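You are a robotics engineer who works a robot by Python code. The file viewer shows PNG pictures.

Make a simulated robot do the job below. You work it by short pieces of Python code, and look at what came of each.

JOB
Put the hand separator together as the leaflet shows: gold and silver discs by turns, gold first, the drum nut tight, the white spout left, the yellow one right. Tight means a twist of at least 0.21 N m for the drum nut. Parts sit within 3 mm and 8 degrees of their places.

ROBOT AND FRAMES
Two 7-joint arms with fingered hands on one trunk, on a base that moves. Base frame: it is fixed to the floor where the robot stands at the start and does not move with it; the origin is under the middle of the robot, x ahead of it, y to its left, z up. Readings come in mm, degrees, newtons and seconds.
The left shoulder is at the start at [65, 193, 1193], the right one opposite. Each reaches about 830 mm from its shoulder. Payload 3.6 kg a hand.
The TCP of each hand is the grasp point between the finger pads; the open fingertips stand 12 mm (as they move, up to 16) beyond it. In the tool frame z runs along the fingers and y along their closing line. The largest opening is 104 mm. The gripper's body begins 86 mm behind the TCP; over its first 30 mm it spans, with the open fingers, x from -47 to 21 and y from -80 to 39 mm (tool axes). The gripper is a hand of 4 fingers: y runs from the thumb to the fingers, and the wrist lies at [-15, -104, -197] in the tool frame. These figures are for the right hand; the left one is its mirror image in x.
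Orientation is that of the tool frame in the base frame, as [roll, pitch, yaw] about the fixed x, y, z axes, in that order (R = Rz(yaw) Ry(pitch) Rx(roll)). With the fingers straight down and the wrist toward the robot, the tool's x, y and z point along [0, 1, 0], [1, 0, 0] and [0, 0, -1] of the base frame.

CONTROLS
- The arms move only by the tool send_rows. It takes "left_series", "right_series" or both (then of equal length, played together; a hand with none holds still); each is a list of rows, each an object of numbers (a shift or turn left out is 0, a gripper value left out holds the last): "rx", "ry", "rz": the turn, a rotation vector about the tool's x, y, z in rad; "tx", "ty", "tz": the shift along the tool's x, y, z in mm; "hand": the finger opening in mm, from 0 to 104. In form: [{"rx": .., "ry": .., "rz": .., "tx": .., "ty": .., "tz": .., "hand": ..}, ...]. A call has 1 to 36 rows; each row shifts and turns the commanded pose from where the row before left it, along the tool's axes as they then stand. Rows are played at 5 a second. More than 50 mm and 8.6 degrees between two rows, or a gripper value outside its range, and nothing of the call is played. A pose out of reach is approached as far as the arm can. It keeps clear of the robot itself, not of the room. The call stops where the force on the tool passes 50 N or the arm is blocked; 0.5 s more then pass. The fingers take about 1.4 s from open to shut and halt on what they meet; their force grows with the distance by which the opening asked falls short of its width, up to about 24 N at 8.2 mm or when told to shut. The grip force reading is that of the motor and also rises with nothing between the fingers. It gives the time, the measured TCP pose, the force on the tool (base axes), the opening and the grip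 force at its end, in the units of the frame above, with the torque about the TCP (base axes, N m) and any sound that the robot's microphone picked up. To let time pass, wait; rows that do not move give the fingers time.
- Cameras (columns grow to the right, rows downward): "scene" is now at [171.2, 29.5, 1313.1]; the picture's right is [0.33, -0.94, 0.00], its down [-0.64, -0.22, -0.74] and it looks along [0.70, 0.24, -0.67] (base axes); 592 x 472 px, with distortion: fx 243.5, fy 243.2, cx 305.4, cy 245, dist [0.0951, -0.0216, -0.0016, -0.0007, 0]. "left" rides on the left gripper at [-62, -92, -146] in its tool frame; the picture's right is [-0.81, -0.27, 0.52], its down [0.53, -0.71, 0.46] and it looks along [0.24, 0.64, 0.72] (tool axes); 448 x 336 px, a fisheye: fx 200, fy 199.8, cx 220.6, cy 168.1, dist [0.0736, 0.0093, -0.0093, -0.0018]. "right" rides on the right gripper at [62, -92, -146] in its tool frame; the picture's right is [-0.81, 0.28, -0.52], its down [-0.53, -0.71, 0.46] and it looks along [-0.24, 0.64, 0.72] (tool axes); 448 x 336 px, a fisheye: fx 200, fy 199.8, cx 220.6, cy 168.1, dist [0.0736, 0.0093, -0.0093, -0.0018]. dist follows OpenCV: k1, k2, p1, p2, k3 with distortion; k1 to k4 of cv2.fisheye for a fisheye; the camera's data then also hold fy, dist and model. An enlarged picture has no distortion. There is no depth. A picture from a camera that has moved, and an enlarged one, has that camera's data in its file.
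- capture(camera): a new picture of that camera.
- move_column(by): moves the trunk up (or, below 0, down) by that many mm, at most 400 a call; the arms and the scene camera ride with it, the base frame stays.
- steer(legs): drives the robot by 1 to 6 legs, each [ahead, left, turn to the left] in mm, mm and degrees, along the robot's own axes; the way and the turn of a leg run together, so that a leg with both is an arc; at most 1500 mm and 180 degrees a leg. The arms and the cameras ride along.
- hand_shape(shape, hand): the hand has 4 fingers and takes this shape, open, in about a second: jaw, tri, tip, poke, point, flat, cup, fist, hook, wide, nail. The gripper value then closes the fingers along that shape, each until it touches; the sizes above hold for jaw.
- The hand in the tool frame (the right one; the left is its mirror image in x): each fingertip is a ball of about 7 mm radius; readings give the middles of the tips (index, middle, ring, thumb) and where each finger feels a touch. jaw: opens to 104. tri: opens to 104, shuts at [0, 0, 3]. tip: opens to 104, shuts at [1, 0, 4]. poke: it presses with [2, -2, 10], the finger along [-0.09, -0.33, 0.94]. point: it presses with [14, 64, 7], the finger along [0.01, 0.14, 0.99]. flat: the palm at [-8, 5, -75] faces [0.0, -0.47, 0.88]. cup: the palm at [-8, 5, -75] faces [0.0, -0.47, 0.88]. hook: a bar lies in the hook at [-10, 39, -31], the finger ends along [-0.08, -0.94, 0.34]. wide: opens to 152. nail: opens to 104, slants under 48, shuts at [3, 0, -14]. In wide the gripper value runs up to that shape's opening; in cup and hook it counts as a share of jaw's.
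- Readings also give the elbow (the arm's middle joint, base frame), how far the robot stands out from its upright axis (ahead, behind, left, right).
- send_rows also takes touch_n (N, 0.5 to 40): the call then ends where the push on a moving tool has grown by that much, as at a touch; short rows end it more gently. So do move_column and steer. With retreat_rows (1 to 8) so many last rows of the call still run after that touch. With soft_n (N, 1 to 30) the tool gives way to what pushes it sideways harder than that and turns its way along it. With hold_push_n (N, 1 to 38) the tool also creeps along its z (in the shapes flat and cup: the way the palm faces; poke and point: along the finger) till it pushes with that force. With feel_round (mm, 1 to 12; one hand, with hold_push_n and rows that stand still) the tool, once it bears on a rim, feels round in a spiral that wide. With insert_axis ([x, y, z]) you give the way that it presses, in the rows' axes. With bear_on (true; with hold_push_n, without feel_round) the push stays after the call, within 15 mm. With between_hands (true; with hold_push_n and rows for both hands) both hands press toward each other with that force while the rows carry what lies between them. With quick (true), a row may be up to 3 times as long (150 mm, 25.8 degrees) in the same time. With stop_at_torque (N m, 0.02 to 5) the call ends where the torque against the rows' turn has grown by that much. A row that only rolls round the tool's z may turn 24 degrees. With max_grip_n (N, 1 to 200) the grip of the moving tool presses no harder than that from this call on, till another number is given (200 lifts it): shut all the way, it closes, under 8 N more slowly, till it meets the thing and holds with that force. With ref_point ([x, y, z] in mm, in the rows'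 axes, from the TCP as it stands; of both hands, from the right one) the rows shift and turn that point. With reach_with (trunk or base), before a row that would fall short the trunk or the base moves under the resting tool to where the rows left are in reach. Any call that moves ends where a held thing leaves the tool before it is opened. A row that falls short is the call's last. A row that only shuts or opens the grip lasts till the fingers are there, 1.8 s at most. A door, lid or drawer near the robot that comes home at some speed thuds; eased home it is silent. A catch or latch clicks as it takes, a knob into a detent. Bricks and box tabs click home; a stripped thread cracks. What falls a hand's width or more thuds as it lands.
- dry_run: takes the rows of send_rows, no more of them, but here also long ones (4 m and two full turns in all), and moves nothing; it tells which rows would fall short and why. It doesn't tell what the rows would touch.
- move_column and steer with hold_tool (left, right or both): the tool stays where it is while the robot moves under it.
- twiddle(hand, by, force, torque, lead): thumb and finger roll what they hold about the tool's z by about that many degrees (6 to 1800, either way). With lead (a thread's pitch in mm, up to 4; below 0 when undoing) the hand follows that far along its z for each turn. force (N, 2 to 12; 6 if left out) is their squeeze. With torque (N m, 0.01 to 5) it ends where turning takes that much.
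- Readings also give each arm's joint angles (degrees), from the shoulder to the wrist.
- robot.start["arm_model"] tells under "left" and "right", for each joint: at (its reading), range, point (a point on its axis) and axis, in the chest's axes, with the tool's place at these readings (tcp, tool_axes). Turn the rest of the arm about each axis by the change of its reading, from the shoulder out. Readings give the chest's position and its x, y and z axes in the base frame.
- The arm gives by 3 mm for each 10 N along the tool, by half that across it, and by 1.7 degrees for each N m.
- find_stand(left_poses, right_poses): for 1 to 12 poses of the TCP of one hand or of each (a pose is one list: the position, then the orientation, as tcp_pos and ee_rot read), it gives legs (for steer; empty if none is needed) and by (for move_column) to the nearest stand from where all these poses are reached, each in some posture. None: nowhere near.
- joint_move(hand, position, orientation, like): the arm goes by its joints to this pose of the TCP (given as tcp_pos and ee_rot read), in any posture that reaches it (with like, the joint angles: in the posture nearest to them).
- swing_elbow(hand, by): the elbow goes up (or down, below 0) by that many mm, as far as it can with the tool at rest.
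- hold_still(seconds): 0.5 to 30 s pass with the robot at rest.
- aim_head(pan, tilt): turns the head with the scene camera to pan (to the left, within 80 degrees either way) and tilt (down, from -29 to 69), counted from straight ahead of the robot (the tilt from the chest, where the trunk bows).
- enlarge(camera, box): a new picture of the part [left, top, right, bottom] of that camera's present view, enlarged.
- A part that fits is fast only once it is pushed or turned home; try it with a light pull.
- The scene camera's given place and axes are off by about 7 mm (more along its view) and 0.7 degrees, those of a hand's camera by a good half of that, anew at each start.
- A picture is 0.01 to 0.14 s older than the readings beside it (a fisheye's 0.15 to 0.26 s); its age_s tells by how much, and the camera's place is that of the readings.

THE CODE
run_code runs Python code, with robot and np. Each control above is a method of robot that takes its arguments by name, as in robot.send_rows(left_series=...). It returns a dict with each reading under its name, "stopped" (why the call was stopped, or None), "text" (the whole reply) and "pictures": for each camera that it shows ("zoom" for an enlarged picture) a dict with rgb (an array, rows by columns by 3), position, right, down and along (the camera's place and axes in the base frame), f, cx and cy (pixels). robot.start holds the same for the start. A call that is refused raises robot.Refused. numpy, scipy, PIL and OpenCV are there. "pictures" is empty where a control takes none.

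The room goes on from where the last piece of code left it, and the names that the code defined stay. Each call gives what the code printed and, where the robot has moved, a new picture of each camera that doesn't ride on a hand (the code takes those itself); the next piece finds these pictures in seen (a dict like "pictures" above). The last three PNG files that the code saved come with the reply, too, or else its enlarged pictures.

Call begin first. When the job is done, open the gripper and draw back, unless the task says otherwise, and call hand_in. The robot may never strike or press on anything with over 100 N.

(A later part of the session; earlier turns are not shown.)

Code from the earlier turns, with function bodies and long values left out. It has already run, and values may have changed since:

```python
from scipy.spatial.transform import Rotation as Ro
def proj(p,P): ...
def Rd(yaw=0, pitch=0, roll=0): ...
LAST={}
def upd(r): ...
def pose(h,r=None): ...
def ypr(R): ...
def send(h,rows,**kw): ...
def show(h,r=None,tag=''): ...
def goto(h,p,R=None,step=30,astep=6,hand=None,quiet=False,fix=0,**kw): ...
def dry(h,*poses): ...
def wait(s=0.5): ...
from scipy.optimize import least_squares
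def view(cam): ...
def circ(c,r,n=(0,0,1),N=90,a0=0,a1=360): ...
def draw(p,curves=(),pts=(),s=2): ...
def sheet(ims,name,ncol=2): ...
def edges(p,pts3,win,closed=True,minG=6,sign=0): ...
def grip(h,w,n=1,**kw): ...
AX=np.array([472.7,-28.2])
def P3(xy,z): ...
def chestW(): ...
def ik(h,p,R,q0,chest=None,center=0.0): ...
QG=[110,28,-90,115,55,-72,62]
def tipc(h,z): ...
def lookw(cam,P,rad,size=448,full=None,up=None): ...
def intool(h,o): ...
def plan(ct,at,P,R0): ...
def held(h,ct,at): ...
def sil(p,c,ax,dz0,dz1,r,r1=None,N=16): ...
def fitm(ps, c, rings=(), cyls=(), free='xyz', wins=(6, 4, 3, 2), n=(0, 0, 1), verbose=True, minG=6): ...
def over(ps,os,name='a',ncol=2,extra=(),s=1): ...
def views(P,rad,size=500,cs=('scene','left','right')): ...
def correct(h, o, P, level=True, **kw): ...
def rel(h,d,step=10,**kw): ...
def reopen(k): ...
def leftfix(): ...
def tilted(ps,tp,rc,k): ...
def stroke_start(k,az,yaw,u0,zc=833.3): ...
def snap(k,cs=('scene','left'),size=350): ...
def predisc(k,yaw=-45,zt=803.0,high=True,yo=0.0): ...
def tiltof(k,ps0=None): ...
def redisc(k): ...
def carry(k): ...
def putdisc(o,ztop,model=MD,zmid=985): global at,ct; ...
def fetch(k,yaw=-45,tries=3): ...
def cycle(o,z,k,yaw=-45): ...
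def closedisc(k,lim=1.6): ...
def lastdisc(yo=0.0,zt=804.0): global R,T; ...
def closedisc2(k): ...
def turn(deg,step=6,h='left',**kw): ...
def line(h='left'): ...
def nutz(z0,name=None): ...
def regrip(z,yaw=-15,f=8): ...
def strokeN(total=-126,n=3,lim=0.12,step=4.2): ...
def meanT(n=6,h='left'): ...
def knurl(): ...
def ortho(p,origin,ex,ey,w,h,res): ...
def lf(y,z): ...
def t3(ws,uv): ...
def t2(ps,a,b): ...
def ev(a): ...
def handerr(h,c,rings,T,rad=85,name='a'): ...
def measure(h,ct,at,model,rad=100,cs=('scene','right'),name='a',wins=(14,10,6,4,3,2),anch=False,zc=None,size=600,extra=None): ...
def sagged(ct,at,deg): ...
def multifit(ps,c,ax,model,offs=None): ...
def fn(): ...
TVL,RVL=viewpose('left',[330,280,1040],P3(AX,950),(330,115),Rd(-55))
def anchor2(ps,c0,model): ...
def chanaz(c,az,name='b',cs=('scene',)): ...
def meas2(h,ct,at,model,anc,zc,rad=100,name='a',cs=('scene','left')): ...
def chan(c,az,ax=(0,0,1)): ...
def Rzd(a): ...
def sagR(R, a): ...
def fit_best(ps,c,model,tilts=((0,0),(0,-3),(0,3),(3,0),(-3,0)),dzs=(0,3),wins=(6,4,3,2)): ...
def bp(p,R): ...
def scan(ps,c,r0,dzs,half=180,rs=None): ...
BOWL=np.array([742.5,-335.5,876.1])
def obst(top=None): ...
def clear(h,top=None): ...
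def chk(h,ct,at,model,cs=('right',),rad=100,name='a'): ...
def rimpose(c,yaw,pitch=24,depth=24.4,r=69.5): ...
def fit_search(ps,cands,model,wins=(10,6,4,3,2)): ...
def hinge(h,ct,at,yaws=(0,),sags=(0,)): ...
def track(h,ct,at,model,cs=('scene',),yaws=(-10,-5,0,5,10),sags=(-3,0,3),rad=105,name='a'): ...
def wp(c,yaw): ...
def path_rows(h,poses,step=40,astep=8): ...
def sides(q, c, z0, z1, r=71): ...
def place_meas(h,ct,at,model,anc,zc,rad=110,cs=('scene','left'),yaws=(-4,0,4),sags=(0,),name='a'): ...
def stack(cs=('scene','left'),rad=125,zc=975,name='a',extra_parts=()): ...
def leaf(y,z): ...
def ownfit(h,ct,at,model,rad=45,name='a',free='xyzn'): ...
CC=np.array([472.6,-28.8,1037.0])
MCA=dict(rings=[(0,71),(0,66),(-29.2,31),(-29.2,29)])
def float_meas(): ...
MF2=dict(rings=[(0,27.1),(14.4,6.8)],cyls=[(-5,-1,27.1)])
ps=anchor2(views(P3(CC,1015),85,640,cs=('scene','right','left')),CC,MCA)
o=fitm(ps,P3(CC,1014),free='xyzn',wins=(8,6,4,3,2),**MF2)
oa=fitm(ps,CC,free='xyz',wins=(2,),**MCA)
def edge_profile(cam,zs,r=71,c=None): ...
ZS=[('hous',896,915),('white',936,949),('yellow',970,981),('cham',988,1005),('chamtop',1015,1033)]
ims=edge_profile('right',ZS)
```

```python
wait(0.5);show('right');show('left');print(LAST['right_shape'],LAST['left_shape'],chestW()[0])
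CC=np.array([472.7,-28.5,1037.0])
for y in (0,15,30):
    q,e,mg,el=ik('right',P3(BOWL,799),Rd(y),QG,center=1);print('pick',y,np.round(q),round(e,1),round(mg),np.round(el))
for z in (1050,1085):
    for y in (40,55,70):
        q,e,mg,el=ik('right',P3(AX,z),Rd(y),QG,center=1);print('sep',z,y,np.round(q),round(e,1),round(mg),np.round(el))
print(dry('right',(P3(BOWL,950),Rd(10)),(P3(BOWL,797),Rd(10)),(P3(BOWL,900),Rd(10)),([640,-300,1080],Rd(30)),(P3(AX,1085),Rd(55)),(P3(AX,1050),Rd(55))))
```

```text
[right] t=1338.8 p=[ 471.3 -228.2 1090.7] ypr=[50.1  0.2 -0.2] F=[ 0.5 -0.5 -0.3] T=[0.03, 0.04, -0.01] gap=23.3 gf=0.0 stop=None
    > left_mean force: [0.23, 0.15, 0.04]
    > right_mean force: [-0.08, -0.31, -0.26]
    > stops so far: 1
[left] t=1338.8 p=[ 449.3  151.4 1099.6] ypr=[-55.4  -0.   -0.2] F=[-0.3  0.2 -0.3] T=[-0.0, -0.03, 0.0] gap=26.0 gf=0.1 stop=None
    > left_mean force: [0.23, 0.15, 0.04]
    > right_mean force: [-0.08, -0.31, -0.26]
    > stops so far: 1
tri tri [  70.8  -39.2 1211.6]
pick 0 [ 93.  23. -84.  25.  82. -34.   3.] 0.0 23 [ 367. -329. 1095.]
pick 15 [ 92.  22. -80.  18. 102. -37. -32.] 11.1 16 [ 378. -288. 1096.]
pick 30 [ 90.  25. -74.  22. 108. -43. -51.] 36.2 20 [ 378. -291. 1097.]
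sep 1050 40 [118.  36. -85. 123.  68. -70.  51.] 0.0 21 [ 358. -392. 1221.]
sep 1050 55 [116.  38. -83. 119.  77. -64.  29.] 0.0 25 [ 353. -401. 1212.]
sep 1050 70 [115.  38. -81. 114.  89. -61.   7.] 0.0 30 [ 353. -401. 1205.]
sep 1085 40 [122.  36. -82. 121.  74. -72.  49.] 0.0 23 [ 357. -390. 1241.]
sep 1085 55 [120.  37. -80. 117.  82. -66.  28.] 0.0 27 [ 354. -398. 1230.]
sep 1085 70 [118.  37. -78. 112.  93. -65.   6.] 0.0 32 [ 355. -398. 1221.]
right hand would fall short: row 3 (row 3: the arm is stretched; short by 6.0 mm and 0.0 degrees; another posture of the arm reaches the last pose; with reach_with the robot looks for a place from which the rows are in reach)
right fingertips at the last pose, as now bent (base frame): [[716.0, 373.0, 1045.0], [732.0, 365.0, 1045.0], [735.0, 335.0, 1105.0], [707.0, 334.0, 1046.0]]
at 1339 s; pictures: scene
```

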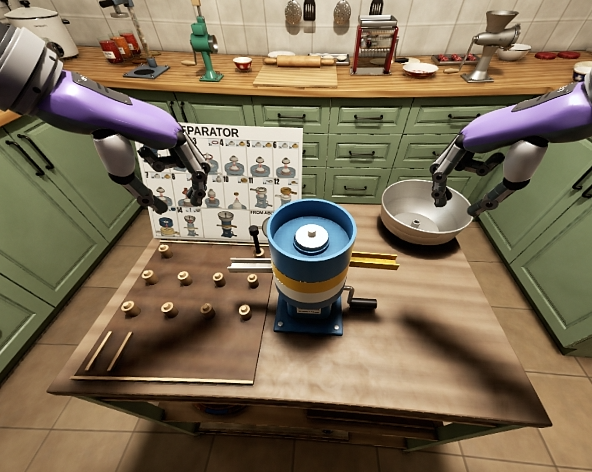

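```python
goto('left',[440,230,1060],Rd(-48,15,-3));goto('left',TVL+[0,0,45],RVL)
goto('right',[600,-320,1030],Rd(15))
r=upd(robot.move_column(by=-85,hold_tool='both'));print(chestW()[0])
upd(robot.aim_head(pan=-22,tilt=40))
grip('right',42,max_grip_n=18)
RB=Rd(-3)
print(dry('right',(P3(BOWL,930),RB),(P3(BOWL,797),RB),(P3(BOWL,900),RB),([640,-300,1080],Rd(30)),(P3(AX,1085),Rd(55)),(P3(AX,1050),Rd(55))))
goto('right',P3(BOWL,950),RB);goto('right',P3(BOWL,850),RB,step=15,touch_n=3);wait(0.5);clear('right',(1037,71))
MB=dict(rings=[(0,114.7),(-89.8,67.7,-70),(-67.6,10.9)])
ps=views(P3(BOWL,840),135,700,cs=('scene','right'))
o=fitm(ps,BOWL,free='xyz',wins=(8,6,4,3,2),**MB)
for q in ps: fitm(q,BOWL,free='xy',wins=(8,6,4,3,2),**MB)
over(ps,[o],extra=tipc('right',ps[0]))
```

```text
[left] t=1340.0 p=[ 441.4  227.7 1059.3] ypr=[-47.6  15.4  -2.7] F=[ 0.3 -0.1 -0.1] T=[-0.03, -0.01, 0.03] gap=26.0 gf=0.1 stop=None
    > left joints allow a turn about the tool's z of: [170.0, -160.0]
    > stops so far: 1
[left] t=1341.3 p=[ 484.6  214.9 1011.5] ypr=[-37.5  33.8  -7.8] F=[-0.5  0.4  0.4] T=[-0.04, 0.01, 0.01] gap=26.0 gf=0.0 stop=None
    > left joints allow a turn about the tool's z of: [20.0, 0.0]
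    > stops so far: 1
[right] t=1342.9 p=[ 600.3 -320.7 1027.9] ypr=[14.6 -0.1 -0.1] F=[-0.2  0.2 -0.9] T=[-0.01, 0.03, 0.01] gap=23.3 gf=0.1 stop=None
    > right joints allow a turn about the tool's z of: [170.0, -100.0]
    > stops so far: 1
[  90.6  -39.7 1127.8]
every row is in reach
right fingertips at the last pose, as now bent (base frame): [[718.0, 381.0, 1047.0], [735.0, 373.0, 1047.0], [734.0, 334.0, 1107.0], [702.0, 327.0, 1048.0]]
[right] t=1348.9 p=[ 744.5 -334.4  949.4] ypr=[-2.8 -0.  -0. ] F=[-0.1 -0.1 -0.5] T=[0.03, -0.01, 0.0] gap=40.4 gf=0.1 stop=None
    > right joints allow a turn about the tool's z of: [70.0, -40.0]
    > stops so far: 1
[right] t=1353.3 p=[ 740.5 -335.2  849.6] ypr=[-2.8 -0.  -0. ] F=[-0.1 -0.7 -0.3] T=[0.01, -0.0, 0.03] gap=40.4 gf=0.0 stop=None
    > right joints allow a turn about the tool's z of: [70.0, -40.0]
    > stops so far: 1
elbow [ 355. -415. 1073.] wrist [ 636. -345. 1046.] forearm dist 216 cam dist 193 [111.1, 41.7, -83.6, 62.0, 66.0, -52.2, 29.7]
c [ 743.  -334.5  876.4] tilt [0. 0.] med 0.47 N 262
c [ 743.7 -335.   876.1] tilt [0. 0.] med 0.28 N 168
c [ 742.9 -334.3  876.1] tilt [0. 0.] med 0.25 N 108
at 1354 s; pictures: scene, a.png
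```

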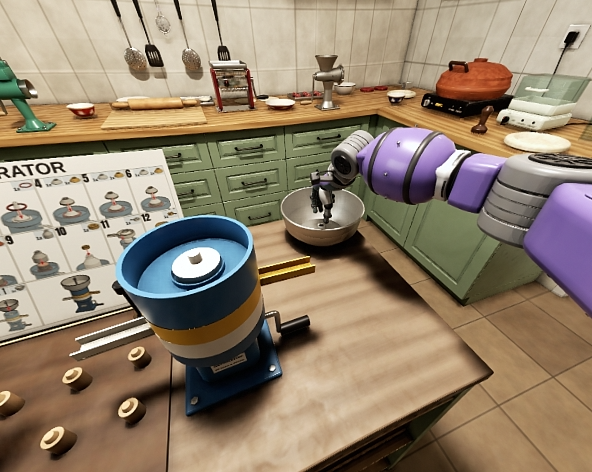

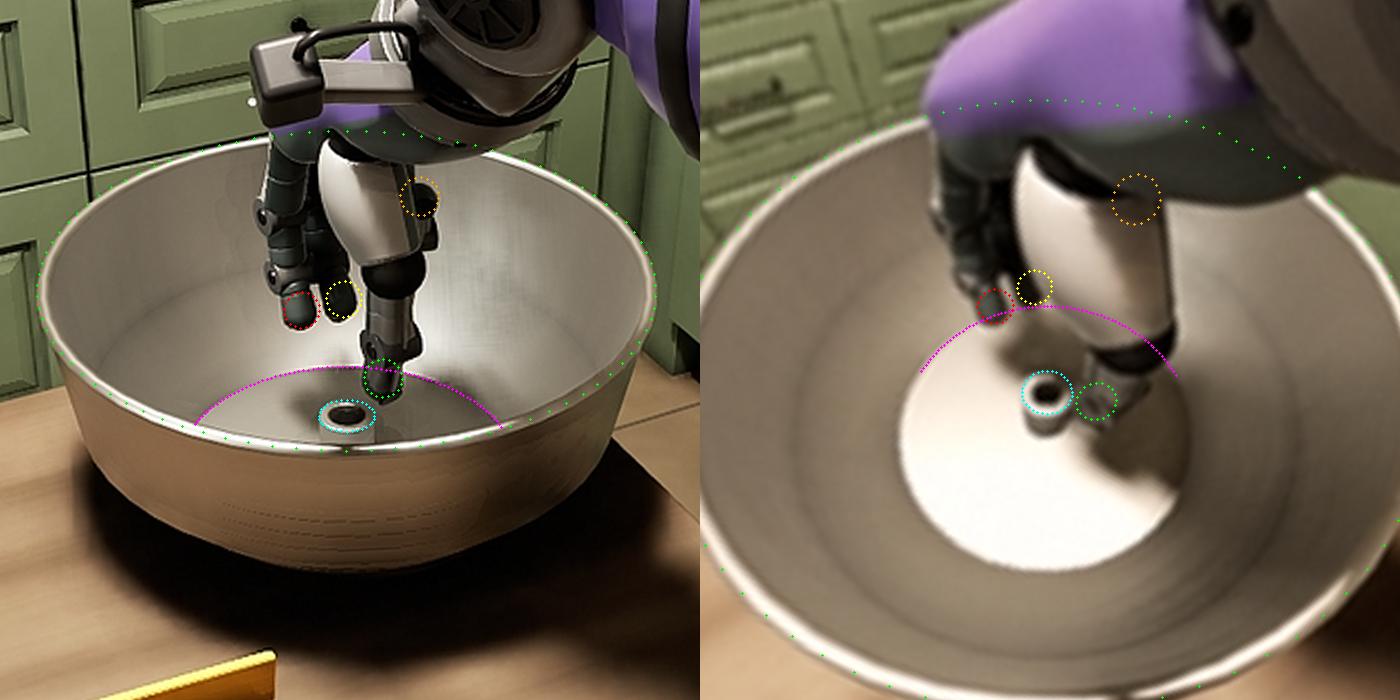

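```python
BOWL=np.array([743.0,-334.6,876.1])
goto('right',P3(BOWL,815)+[0.8,0,0],RB,step=6,touch_n=3)
goto('right',P3(BOWL,796)+[0.8,0,0],RB,step=3,touch_n=2.5)
grip('right',28,n=0,max_grip_n=18)
grip('right',0,n=2,max_grip_n=18);show('right');print(LAST['right_fingertips'])
ps=views(P3(BOWL,840),135,700,cs=('scene','right'))
MB=dict(rings=[(0,114.7),(-89.8,67.7,-70)])
o=fitm(ps,BOWL,free='xyzn',wins=(8,6,4,3,2),**MB);over(ps,[o]);ct,at=intool('right',o);print(ct,np.degrees(at[:2]))
```

```text
[right] t=1355.7 p=[ 743.  -334.2  815.2] ypr=[-2.8 -0.  -0. ] F=[-0.7 -0.2  0.1] T=[-0.02, 0.0, -0.01] gap=40.4 gf=0.1 stop=None
    > right joints allow a turn about the tool's z of: [70.0, -40.0]
    > stops so far: 1
[right] t=1357.7 p=[ 743.5 -333.1  802. ] ypr=[-3.3 -0.   0.1] F=[0.3 0.6 1.2] T=[-0.02, -0.01, 0.0] gap=40.7 gf=0.0 stop=stopped in row 7 (right hand): the force on the tool changed by as much as was asked; the commanded pose now lies on the row's line, as far along as the tool got
    > right_touch: [[13.3, 28.7, 12.1], -, -, -]
    > right joints allow a turn about the tool's z of: [60.0, -30.0]
    > stops so far: 1
    > stopped in row 7 (right hand): the force on the tool changed by as much as was asked; the commanded pose now lies on the row's line, as far along as the tool got
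[right] t=1360.1 p=[ 743.8 -333.1  802.2] ypr=[-3.4 -0.   0. ] F=[0.5 0.2 1.4] T=[0.01, 0.01, -0.06] gap=18.5 gf=15.7 stop=None
    > left_mean force: [0.14, 0.02, 0.05]
    > right_mean force: [0.13, 0.04, 0.21]
    > right_touch: [[6.7, 10.0, 2.8], [-7.4, 11.7, 3.7], -, [-1.0, -7.8, 2.4]]
    > right joints allow a turn about the tool's z of: [60.0, -30.0]
    > stops so far: 1
[[8.5, 14.5, 2.4], [-8.4, 16.6, 3.0], [-26.1, -4.5, -64.3], [0.4, -11.9, 2.1]]
c [ 745.1 -334.9  876.8] tilt [0.3 0.5] med 0.33 N 135
[ -1.7   1.4 -74.6] [0.5 0.3]
at 1360 s; pictures: scene, a.png
```

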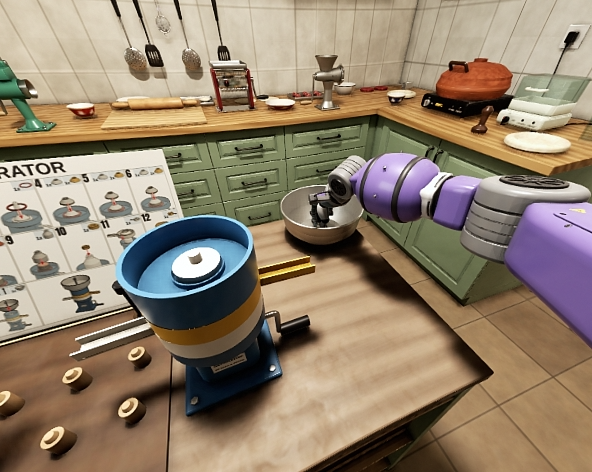

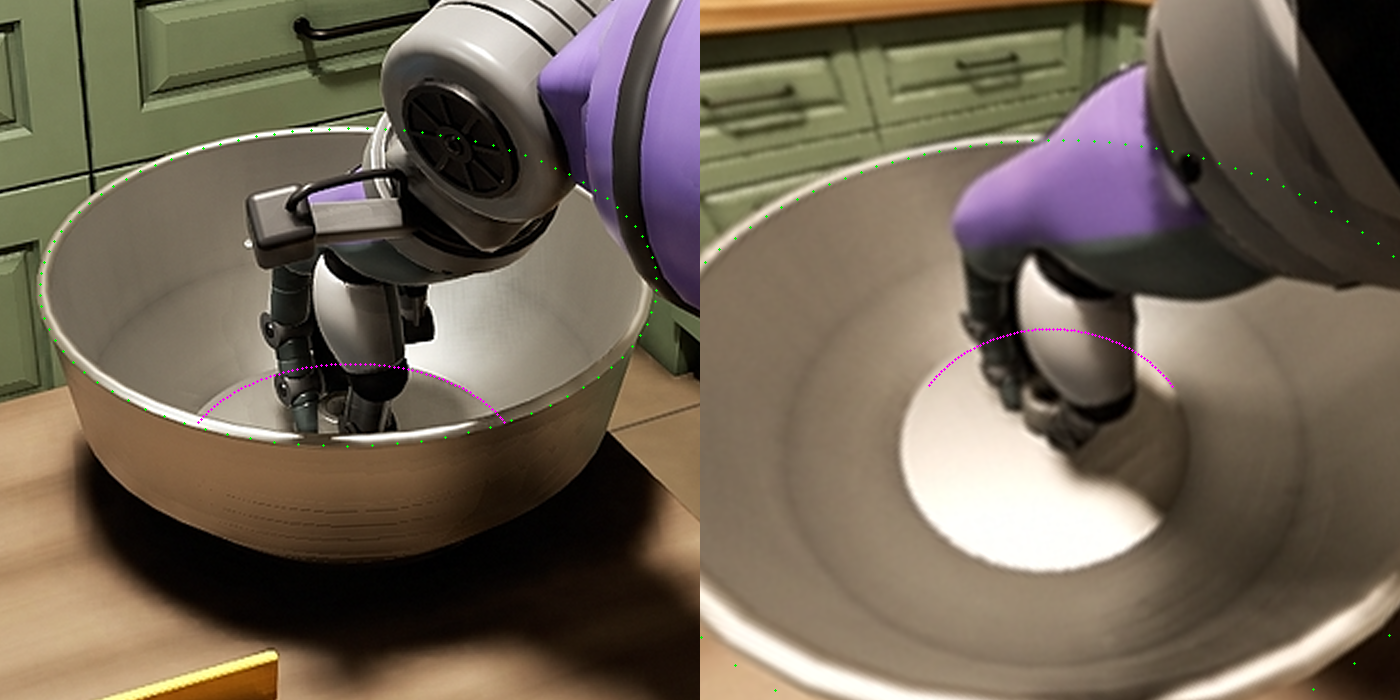

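```python
def tilts(h,ct,at,ds=(-3,0,3)):
    p,R=pose(h);c,ax=held(h,ct,at);out=[]
    for a in ds:
        for b in ds:
            Q=Ro.from_rotvec(R@np.radians([a,b,0])).as_matrix();out.append((p+Q@(c-p),Q@ax))
    return out
def btrack(ct,at,cs=('scene','right'),name='a',model=None):
    model=model or MB
    c,ax=held('right',ct,at);ps=views(c-[0,0,40],150,700,cs=cs)
    import io,contextlib
    with contextlib.redirect_stdout(io.StringIO()): o=fit_search(ps,tilts('right',ct,at),model,wins=(10,6,4,3,2))
    a,b=intool('right',o);print('t',LAST['clock'],'tool',a,np.degrees(b[:2]),'tube',a-80*b,'world',o['c'],np.degrees(o['ax'][:2]),'N',o['N'],'%.2f'%o['med'],'gf',LAST['right_gripper_force'],LAST['right_mean force'],[l for l in LAST['text'].split('\n') if l.startswith('right_touch')])
    over(ps,[o],name);return o,a,b
wait(0.5);o,ct,at=btrack(ct,at)
rel('right',[0,0,6],step=2)
for k in range(3):
    wait(2);o,ct,at=btrack(ct,at)
```

```text
t 1360.6 tool [ -3.6   7.  -71.5] [ 0.1 -0.7] tube [-3.7  8.   8.5] world [ 750.6 -337.1  873.7] [-0.7  0.1] N 197 0.30 gf 18.0 [0.57, 0.05, 0.65] ['right_touch: [[5.4, 10.0, 3.0], [-7.2, 11.5, 2.7], -, [-1.8, -6.8, 1.8]]']
[right] t=1361.5 p=[ 743.6 -333.9  804. ] ypr=[-3.4 -0.1  0. ] F=[ 0.9  0.5 -2.2] T=[0.03, -0.01, 0.01] gap=17.6 gf=18.2 stop=None
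    > right_touch: [[5.8, 11.5, 2.9], [-6.7, 11.7, 2.8], -, [-1.3, -6.9, 1.6]]
    > right joints allow a turn about the tool's z of: [60.0, -30.0]
    > stops so far: 1
t 1363.5 tool [ -2.7   5.1 -76.1] [-0.5  0.7] tube [-2.1  4.2  3.9] world [ 748.7 -336.9  880. ] [ 0.8 -0.6] N 188 0.35 gf 17.9 [-0.05, -0.04, -2.4] ['right_touch: [[6.2, 9.8, 2.9], [-8.3, 12.7, 3.5], -, [-2.5, -7.0, 1.8]]']
t 1365.5 tool [ -2.6   5.  -76. ] [-0.5  0.6] tube [-1.8  4.1  4. ] world [ 748.6 -336.6  879.9] [ 0.7 -0.6] N 189 0.29 gf 18.1 [-0.03, 0.07, -2.37] ['right_touch: [[7.6, 9.8, 3.2], [-7.5, 12.3, 3.9], -, [-2.1, -7.1, 1.9]]']
t 1367.5 tool [ -2.1   4.7 -75.9] [-0.2  0.5] tube [-1.7  4.   4.1] world [ 748.4 -336.2  879.8] [ 0.6 -0.3] N 197 0.27 gf 17.3 [0.04, 0.09, -2.36] ['right_touch: [[6.2, 9.3, 2.8], [-7.6, 12.3, 3.5], -, [-0.8, -6.5, 3.2]]']
at 1368 s; pictures: scene, a.png
```

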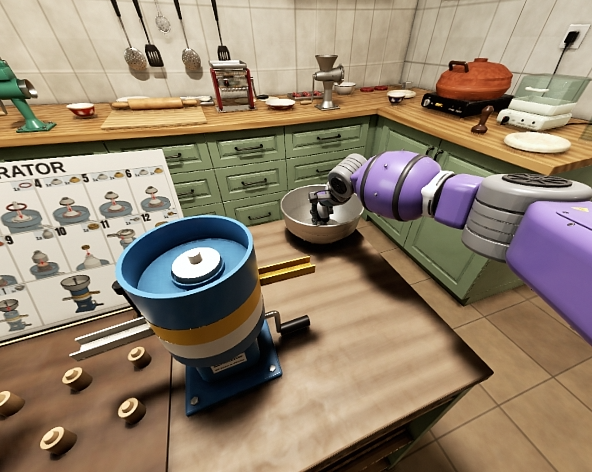

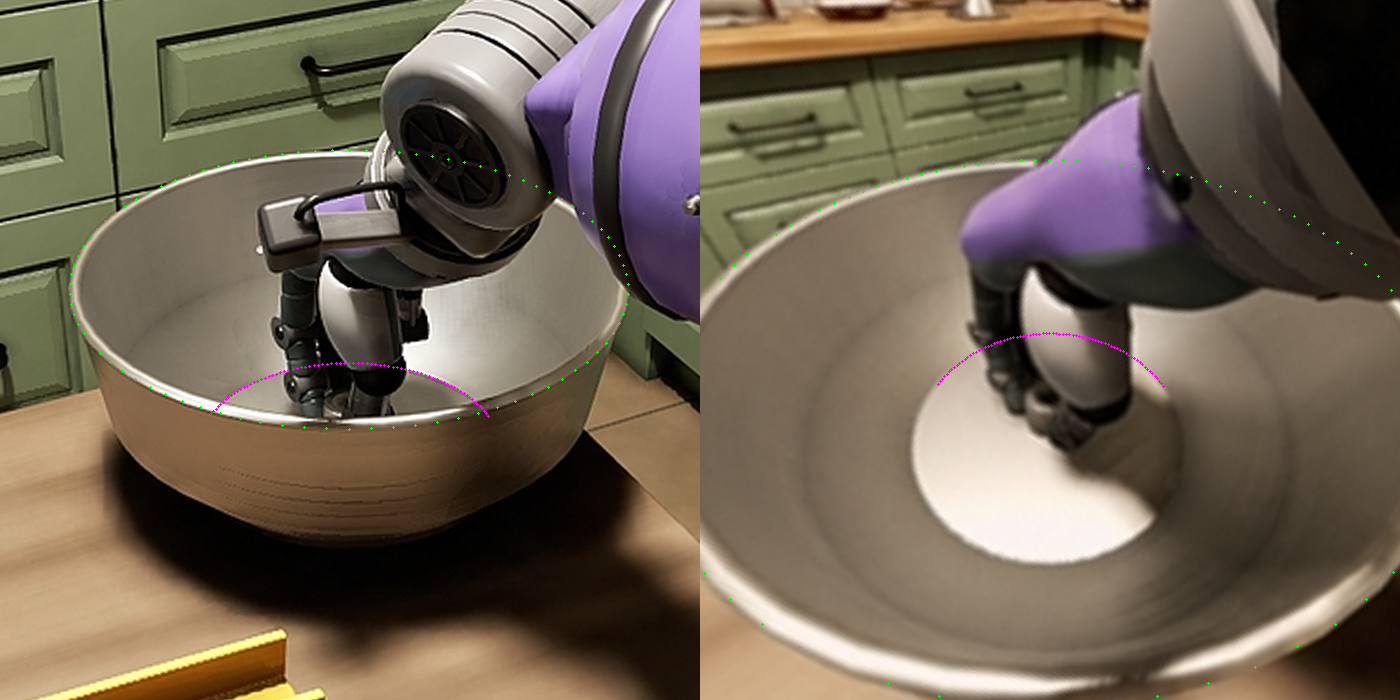

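```python
p,R=pose('right')
for k in range(3):
    pts=[(p+[-15,8,1],R),(p+[-25,25,1],Rzd(4)@R),(p+[-10,15,2],R),(p+[0,0,1],R)]*3
    send('right',path_rows('right',pts));wait(0.5);o,ct,at=btrack(ct,at)
    p=pose('right')[0]-[0,0,1]
print(LAST['right_fingertips'])
```

```text
t 1370.8 tool [ -1.7   5.5 -75.1] [-0.6  0.6] tube [-0.8  4.6  4.9] world [ 748.6 -338.5  881. ] [ 0.7 -0.7] N 186 0.32 gf 18.0 [0.16, -0.13, -2.73] ['right_touch: [[5.9, 10.7, 3.5], [-7.0, 11.0, 3.4], -, [-1.1, -6.8, 2.2]]']
t 1374.2 tool [ -3.1   3.4 -74.8] [-1.1  0.3] tube [-1.5  3.   5.2] world [ 747.5 -338.   883.8] [ 0.3 -1.1] N 184 0.27 gf 17.8 [0.08, 0.07, -2.65] ['right_touch: [[6.7, 10.3, 2.2], [-6.8, 11.5, 3.8], -, [-0.7, -6.4, 1.8]]']
t 1377.5 tool [ -5.9   5.4 -74.4] [-1.9  0.9] tube [-3.3  4.2  5.6] world [ 749.2 -340.9  883.2] [ 0.8 -2. ] N 182 0.26 gf 18.0 [0.11, -0.12, -2.73] ['right_touch: [[6.5, 9.6, 3.2], [-6.7, 11.7, 2.7], -, [0.3, -7.3, 0.9]]']
[[7.8, 14.0, 2.1], [-7.9, 15.8, 2.6], [-25.8, -3.8, -64.5], [2.2, -12.5, 1.5]]
at 1377 s; pictures: scene, a.png
```

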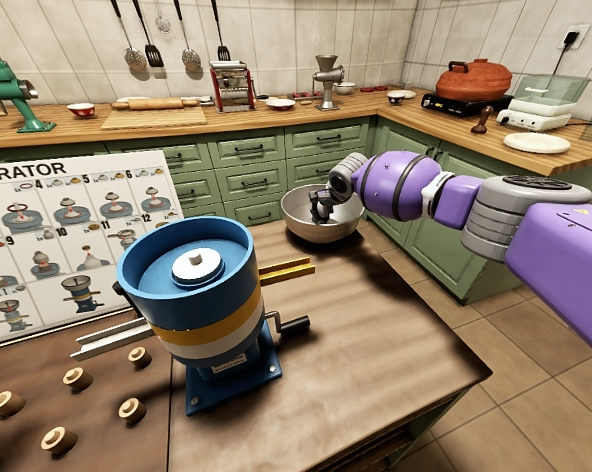

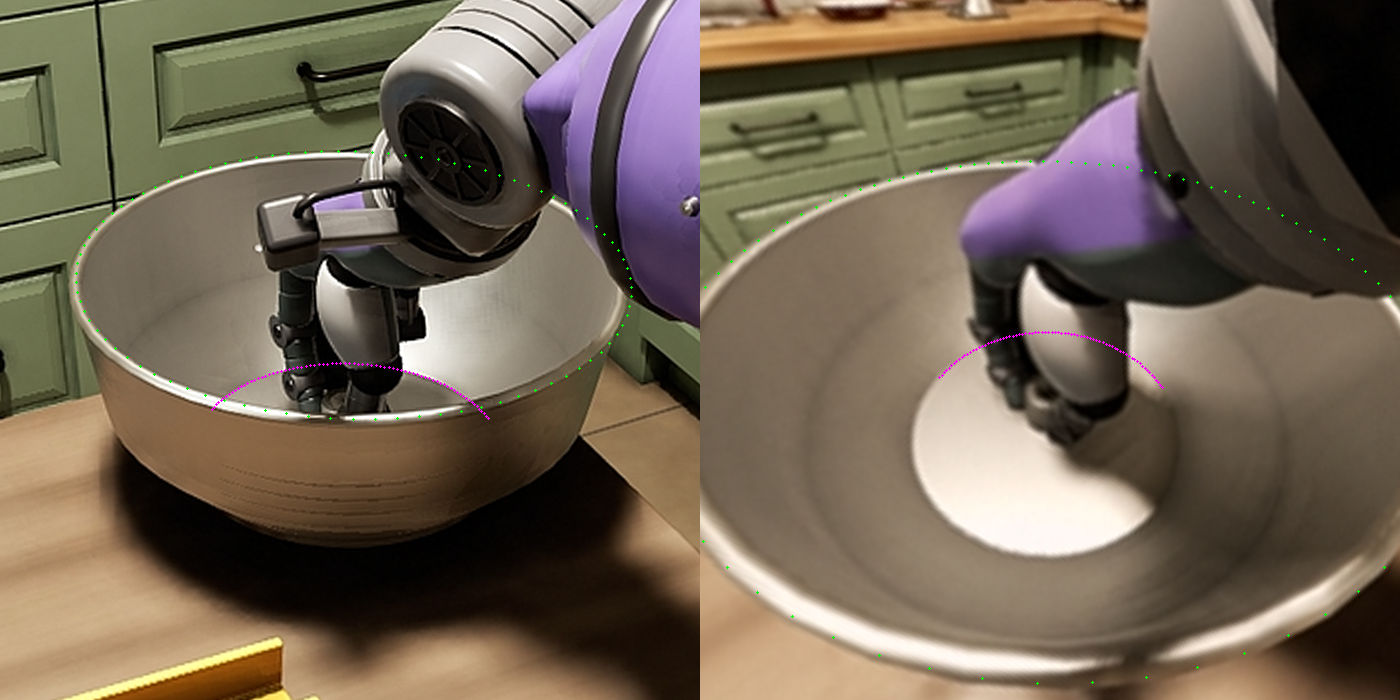

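```python
correct('right',o,[745,-336,880],quiet=True)
rel('right',[0,0,-8],step=2,touch_n=3.5)
grip('right',32,n=1);wait(0.5)
ps=views(P3(BOWL,840),150,700,cs=('scene','right'))
o=fitm(ps,[745,-336,876.1],free='xy',wins=(14,10,8,6,4,3,2),**MB);BOWL=o['c'].copy()
p,R=pose('right');goto('right',P3(BOWL,p[2]+2.5)-3*ev(-3),RB,step=3)
goto('right',P3(BOWL,797)-3*ev(-3),RB,step=2,touch_n=2.5)
r=send('right',[{'hand':0.},{},{},{}],hold_push_n=3,max_grip_n=21);show('right');print(LAST['right_fingertips'])
ct,at=intool('right',dict(c=BOWL,ax=np.array([0,0,1.])))
rel('right',[0,0,8],step=2.7);wait(0.5);o,ct,at=btrack(ct,at)
p,R1=pose('right');_,R1=plan(ct,at,[0,0,0],R1);y0=ypr(R1)[0]
pts=[wp(P3(o['c'],930),y0),wp([680,-320,1080],15),wp([600,-250,1165],35),wp(P3(AX,1165),55)]
rows=path_rows('right',pts,25,4);print(len(rows),robot.dry_run(right_series=rows)['text'])
```

```text
[right] t=1379.5 p=[ 740.3 -332.9  802.4] ypr=[-3.2  0.7 -1.8] F=[-0.2  0.2 -1.1] T=[0.01, -0.04, 0.0] gap=17.0 gf=17.6 stop=stopped in row 4 (right hand): the force on the tool changed by as much as was asked; the commanded pose now lies on the row's line, as far along as the tool got
    > right_touch: [[5.1, 9.6, 3.2], [-9.1, 11.9, 3.1], -, [-2.1, -7.2, 2.1]]
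    > right joints allow a turn about the tool's z of: [70.0, -40.0]
    > stops so far: 1
    > stopped in row 4 (right hand): the force on the tool changed by as much as was asked; the commanded pose now lies on the row's line, as far along as the tool got
c [ 745.2 -336.3  876.1] tilt [0. 0.] med 0.49 N 158
[right] t=1382.3 p=[ 741.7 -333.1  803.4] ypr=[-3.1  0.1  0.1] F=[-0.5  0.6 -0.8] T=[0.05, -0.02, -0.01] gap=31.7 gf=0.1 stop=None
    > right joints allow a turn about the tool's z of: [70.0, -40.0]
    > stops so far: 1
[right] t=1383.6 p=[ 743.6 -336.6  801.3] ypr=[-3.1  0.1  0.1] F=[ 0.6 -0.2  0.6] T=[0.01, 0.02, 0.01] gap=32.0 gf=0.1 stop=stopped in row 4 (right hand): the force on the tool changed by as much as was asked; the commanded pose now lies on the row's line, as far along as the tool got
    > right_touch: [-, -, -, [4.5, -27.8, 11.9]]
    > right joints allow a turn about the tool's z of: [60.0, -30.0]
    > stops so far: 1
    > stopped in row 4 (right hand): the force on the tool changed by as much as was asked; the commanded pose now lies on the row's line, as far along as the tool got
[right] t=1385.3 p=[ 744.1 -336.2  801.1] ypr=[-3.4  0.4  0.1] F=[0.8 1.  2.4] T=[-0.0, -0.01, -0.04] gap=12.3 gf=20.7 stop=None
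    > left_mean force: [-0.08, 0.03, -0.04]
    > right_mean force: [1.03, 0.1, 3.23]
    > right_touch: [[7.1, 8.2, 5.2], [-6.7, 9.0, 3.0], -, [-0.6, -10.8, 3.1]]
    > right joints allow a turn about the tool's z of: [60.0, -30.0]
    > stops so far: 1
[[8.6, 11.2, 4.1], [-9.3, 11.4, 3.2], [-25.0, -6.8, -60.3], [1.1, -15.1, 2.7]]
[right] t=1386.3 p=[ 744.3 -336.4  807.2] ypr=[-3.3  0.2 -0. ] F=[-0.4  0.4 -2.1] T=[0.04, 0.01, 0.0] gap=10.9 gf=20.8 stop=None
    > right_touch: [[6.3, 8.2, 3.6], [-7.3, 8.6, 4.4], -, [-1.4, -10.2, 3.5]]
    > right joints allow a turn about the tool's z of: [70.0, -30.0]
    > stops so far: 1
t 1386.8 tool [ -1.3   3.7 -73.8] [1.3 1.8] tube [-3.1  1.2  6.1] world [ 747.7 -338.1  881.3] [1.7 1.2] N 193 0.29 gf 21.6 [0.09, 0.21, -2.42] ['right_touch: [[5.4, 7.7, 4.5], [-7.0, 8.9, 3.8], -, [-2.4, -11.2, 2.9]]']
26 every row is in reach
right fingertips at the last pose, as now bent (base frame): [[708.0, 366.0, 1089.0], [725.0, 360.0, 1088.0], [733.0, 335.0, 1157.0], [706.0, 338.0, 1089.0]]
at 1387 s; pictures: scene, a.png
```

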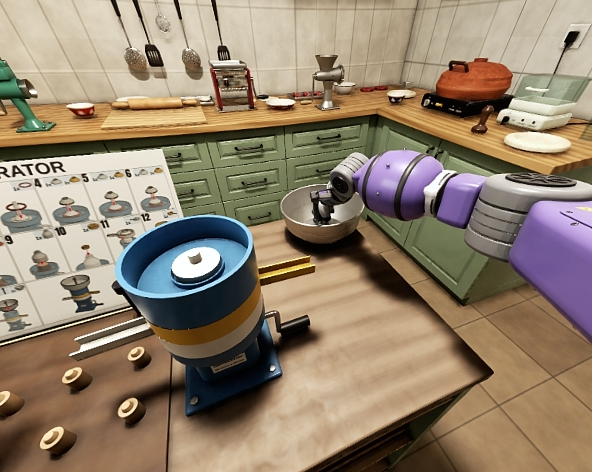

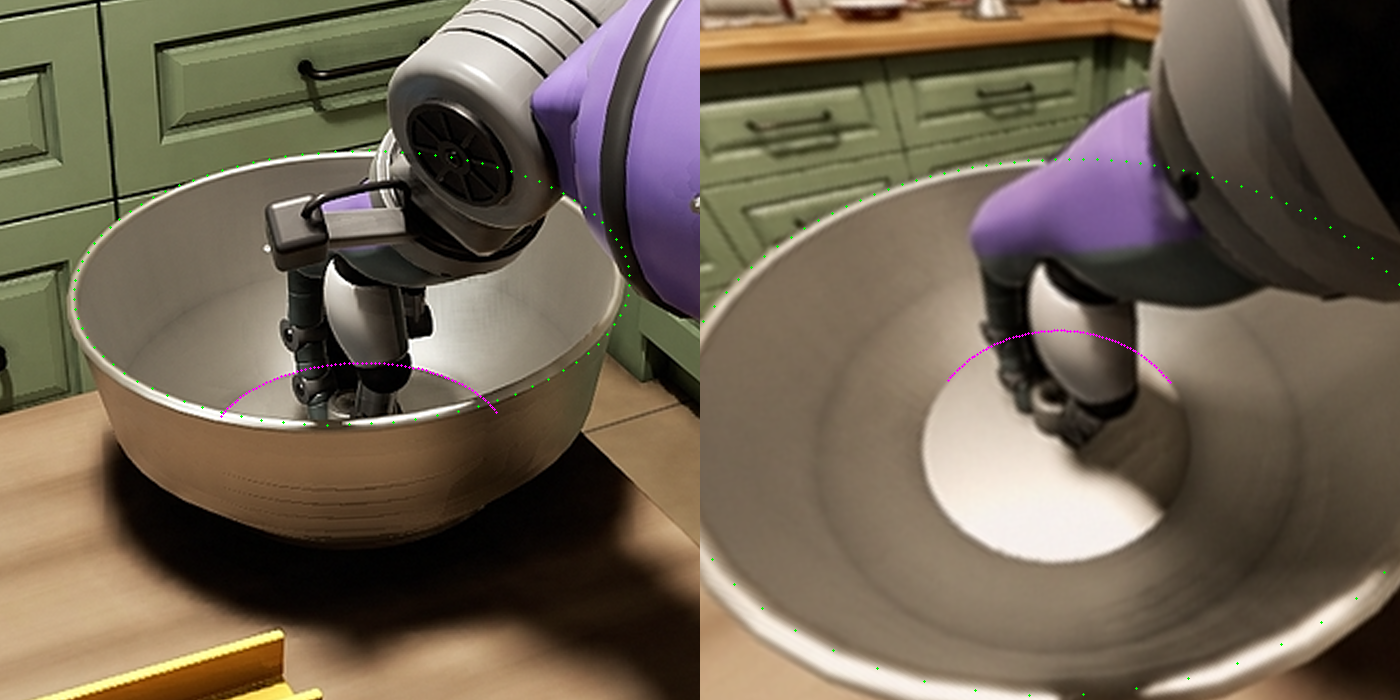

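```python
ct_prev=ct.copy()
wait(2);o,ct,at=btrack(ct,at);print(LAST['right_fingertips'])
assert abs(ct[2]-ct_prev[2])<2.0 and np.degrees(np.linalg.norm(at[:2]))<4.5
p,R1=pose('right');_,R1=plan(ct,at,[0,0,0],R1);y0=ypr(R1)[0]
pts=[wp(P3(o['c'],895),y0),wp(P3(o['c'],930),y0),wp([680,-320,1080],15),wp([600,-250,1165],35),wp(P3(AX,1165)+[6,-12,0],54),wp(P3(AX,1165),55)]
rows=path_rows('right',pts,25,4);print(len(rows))
send('right',rows);show('right')
upd(robot.aim_head(pan=0,tilt=30))
c,ax=held('right',ct,at);print(c)
ps=views(P3(AX,1080),150,900,cs=('scene','left'))
sheet([draw(q,[circ(c,114.7,ax),circ(c-89.8*ax,67.7,ax),circ(CC,71)],s=1) for q in ps],'a')
```

```text
t 1388.8 tool [  2.6   2.7 -73.6] [2.7 1.6] tube [-1.1  0.5  6.3] world [ 747. -334.  881.] [1.5 2.6] N 192 0.25 gf 21.2 [0.15, -0.14, -2.41] ['right_touch: [[5.5, 8.1, 3.8], [-6.7, 10.2, 4.1], -, [-0.4, -11.4, 2.8]]']
[[8.8, 10.6, 5.3], [-8.9, 12.8, 3.7], [-25.0, -3.7, -66.5], [-0.3, -14.5, 2.9]]
27
[right] t=1394.6 p=[ 471.1  -26.9 1091.9] ypr=[55.   1.7  2.8] F=[-0.3  0.5 -2.2] T=[-0.01, 0.05, 0.01] gap=10.3 gf=21.0 stop=None
    > right_touch: [[7.1, 7.1, 3.8], [-7.7, 9.1, 3.7], -, [0.7, -10.8, 2.6]]
    > right joints allow a turn about the tool's z of: [170.0, -140.0]
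    > stops so far: 1
[ 472.5  -27.5 1165.4]
at 1396 s; pictures: scene, a.png
```

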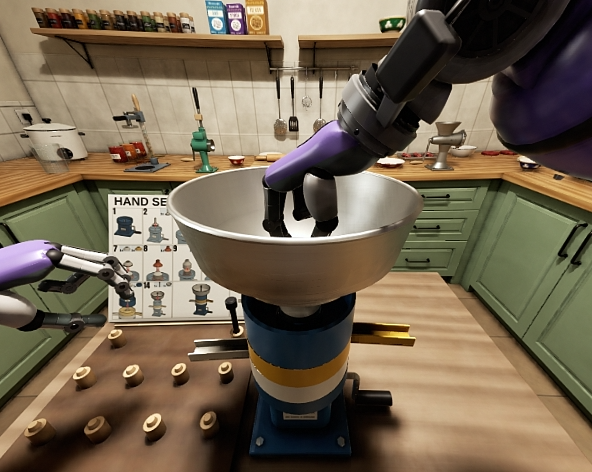

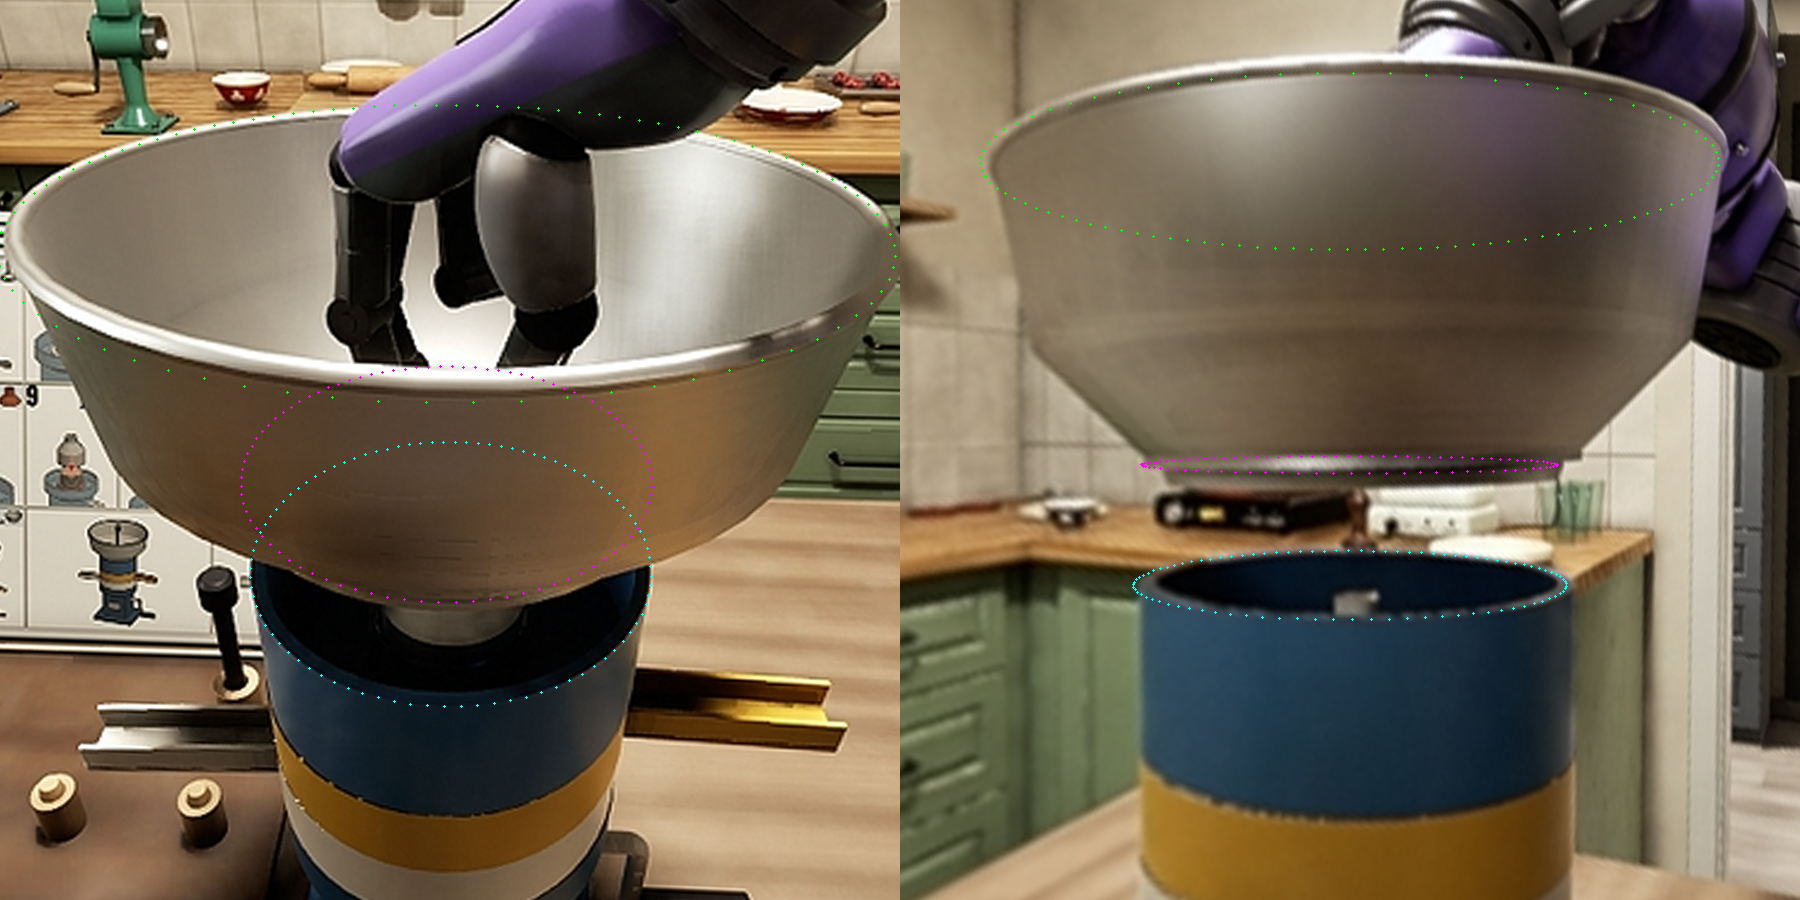

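```python
MCB=dict(rings=[(-54,71,60),(-86.3,71,55)],cyls=[(-50,-8,71)])
ps=anchor2(views(P3(AX,1075),165,900,cs=('scene','left')),CC,MCB)
def fit_prof(ps,c,ax,prof,free_prof=False,wins=(14,10,6,4,3,2)):
    # prof: r(-8), r(-50), r(-66), r(-84), rim radius, flange dz
    th=np.array(list(c)+[ax[0]/ax[2]*50,ax[1]/ax[2]*50]+list(prof),float);m=np.array([True]*5+[free_prof]*len(prof))
    def curves(t,p):
        a=np.array([t[3]/50,t[4]/50,1.]);a/=np.linalg.norm(a);cc=t[:3]
        out=sil(p,cc,a,-50,-8,t[6],t[5])
        v=p['position']-cc;az=np.degrees(np.arctan2(v[1],v[0]))
        if p['cam']=='left':
            out+=sil(p,cc,a,-84,-66,t[8],t[7]);out.append(circ(cc+a*1.0,t[9],a,50,az-55,az+55));out.append(circ(cc+a*t[10],65,a,40,az+110,az+250) if (p['position']-cc)@a<t[10] else circ(cc+a*t[10],65,a,40,az-70,az+70))
        else:
            out.append(circ(cc,t[9]+0.5,a,30,az+70,az+150));out.append(circ(cc,t[9]+0.5,a,30,az-150,az-70));out.append(circ(cc-a*2.5,t[9]-0.5,a,40,az-50,az+50))
        return out,a
    for w in wins:
        E=[[edges(p,cv,w) for cv in curves(th,p)[0]] for p in ps]
        def f(y):
            t=th.copy();t[m]=y
            return np.concatenate([np.nan_to_num(((proj(p,cv)-e[0])*e[1]).sum(1)[e[2]]) for p,Ep in zip(ps,E) for cv,e in zip(curves(t,p)[0],Ep)]+[(y-th[m])*0.05])
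        s=least_squares(f,th[m],loss='cauchy',f_scale=max(0.6,w/4));th[m]=s.x
    o=dict(c=th[:3].copy(),ax=curves(th,ps[0])[1],cv=[curves(th,p)[0] for p in ps],med=np.median(np.abs(s.fun)),N=len(s.fun),prof=th[5:].copy())
    print('c',o['c'],'tilt',np.degrees(o['ax'][:2]),'spigot',o['c']-95*o['ax'],'prof',o['prof'],'med %.2f N %d'%(o['med'],o['N']));return o
c,ax=held('right',ct,at)
o=fit_prof(ps,c+[-2,-1,0],ax,[112.5,105,94,76,115.5,-96],True)
oa=fitm(ps,CC,free='xyz',wins=(2,),**MCB);over(ps,[o,oa])
```

```text
anchor [([-0.2, 0.6, -0.3], 169), ([-1.6, -0.8, -0.5], 171)]
c [ 473.1  -31.  1166.7] tilt [ 2.2 -0.7] spigot [ 469.5  -29.8 1071.8] prof [113.5 105.4  93.1  74.9 115.7 -96.7] med 0.23 N 248
c [ 472.9  -28.5 1037.1] tilt [0. 0.] med 0.34 N 323
at 1396 s; pictures: a.png
```

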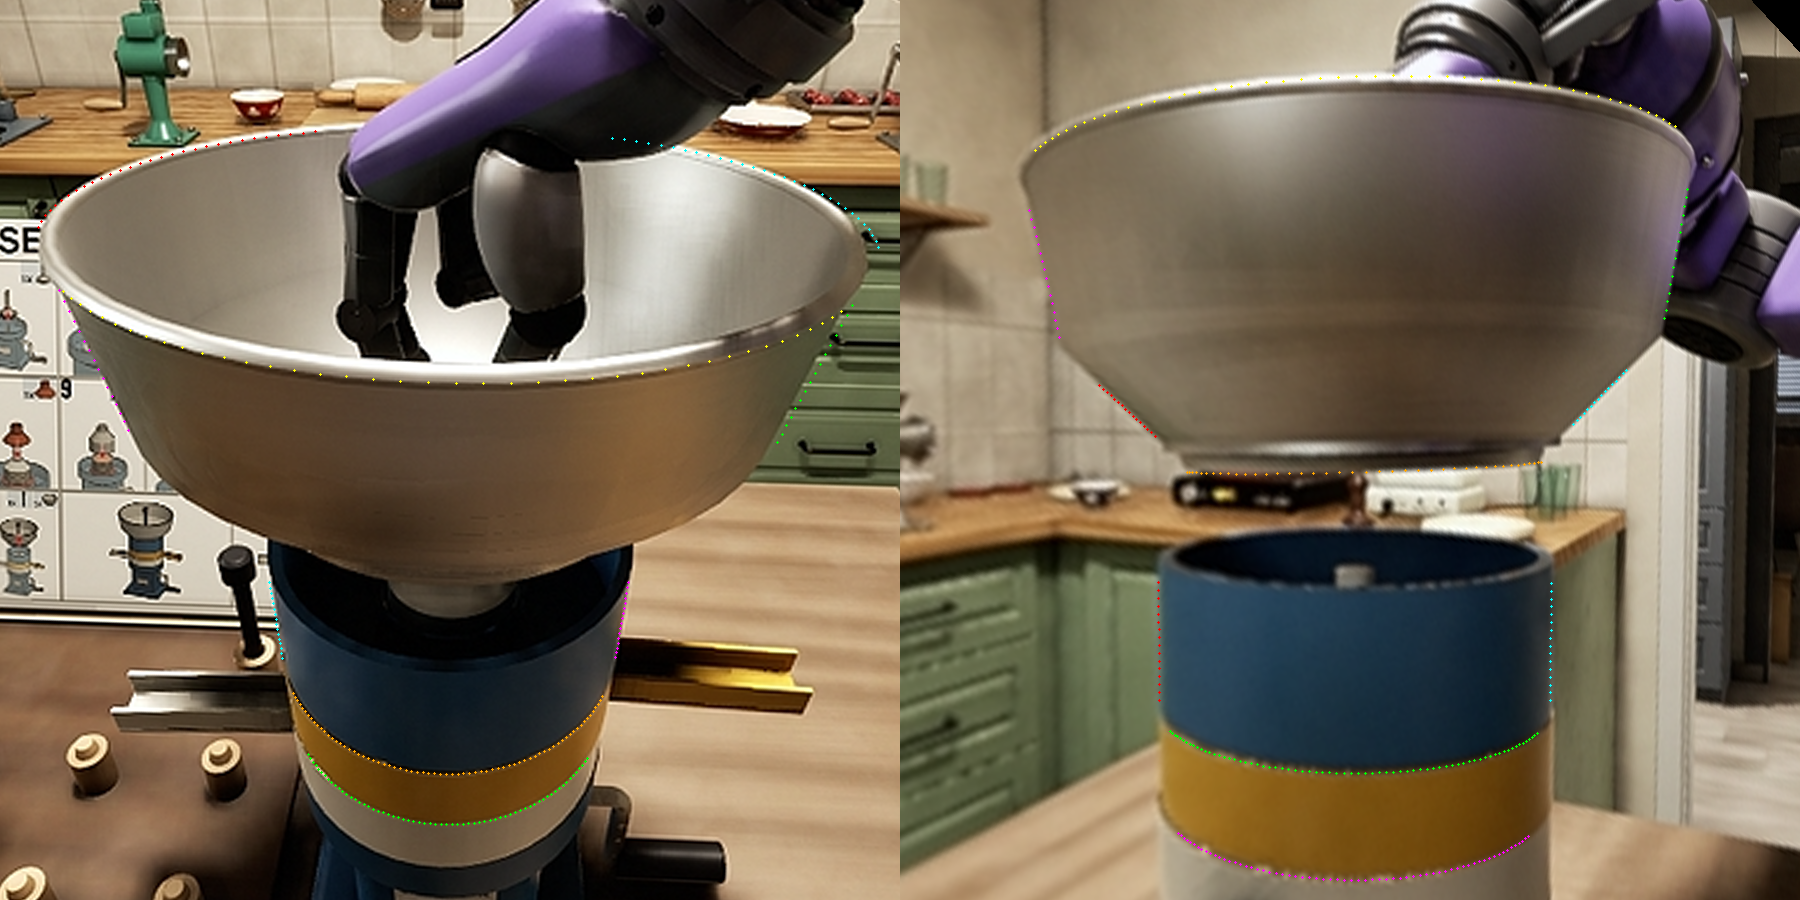

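```python
import io,contextlib
def best_prof(ps,cands,profs,free,wins=(10,6,4,3,2)):
    best=None
    for c_,a_ in cands:
        for pr in profs:
            with contextlib.redirect_stdout(io.StringIO()): oo=fit_prof(ps,np.array(c_,float),a_,pr,free,wins)
            if best is None or oo['N']/(0.5+oo['med'])>best['N']/(0.5+best['med']): best=oo
    o=best;print('c',o['c'],'tilt',np.degrees(o['ax'][:2]),'spigot',o['c']-95*o['ax'],'prof',o['prof'],'med %.2f N %d'%(o['med'],o['N']));return o
def axv(a,b): v=np.array([np.radians(a),np.radians(b),1.]);return v/np.linalg.norm(v)
o=best_prof(ps,[([473,y,1166.5],axv(2,b)) for y in (-30,-28.5) for b in (-1,0)],[[112,104,92,74,114,-96.5]],True)
over(ps,[o,oa])
```

```text
c [ 472.7  -30.2 1166.7] tilt [ 2.1 -0.8] spigot [ 469.2  -28.8 1071.7] prof [113.3 104.3  92.8  74.6 115.  -96.7] med 0.24 N 249
at 1396 s; pictures: a.png
```

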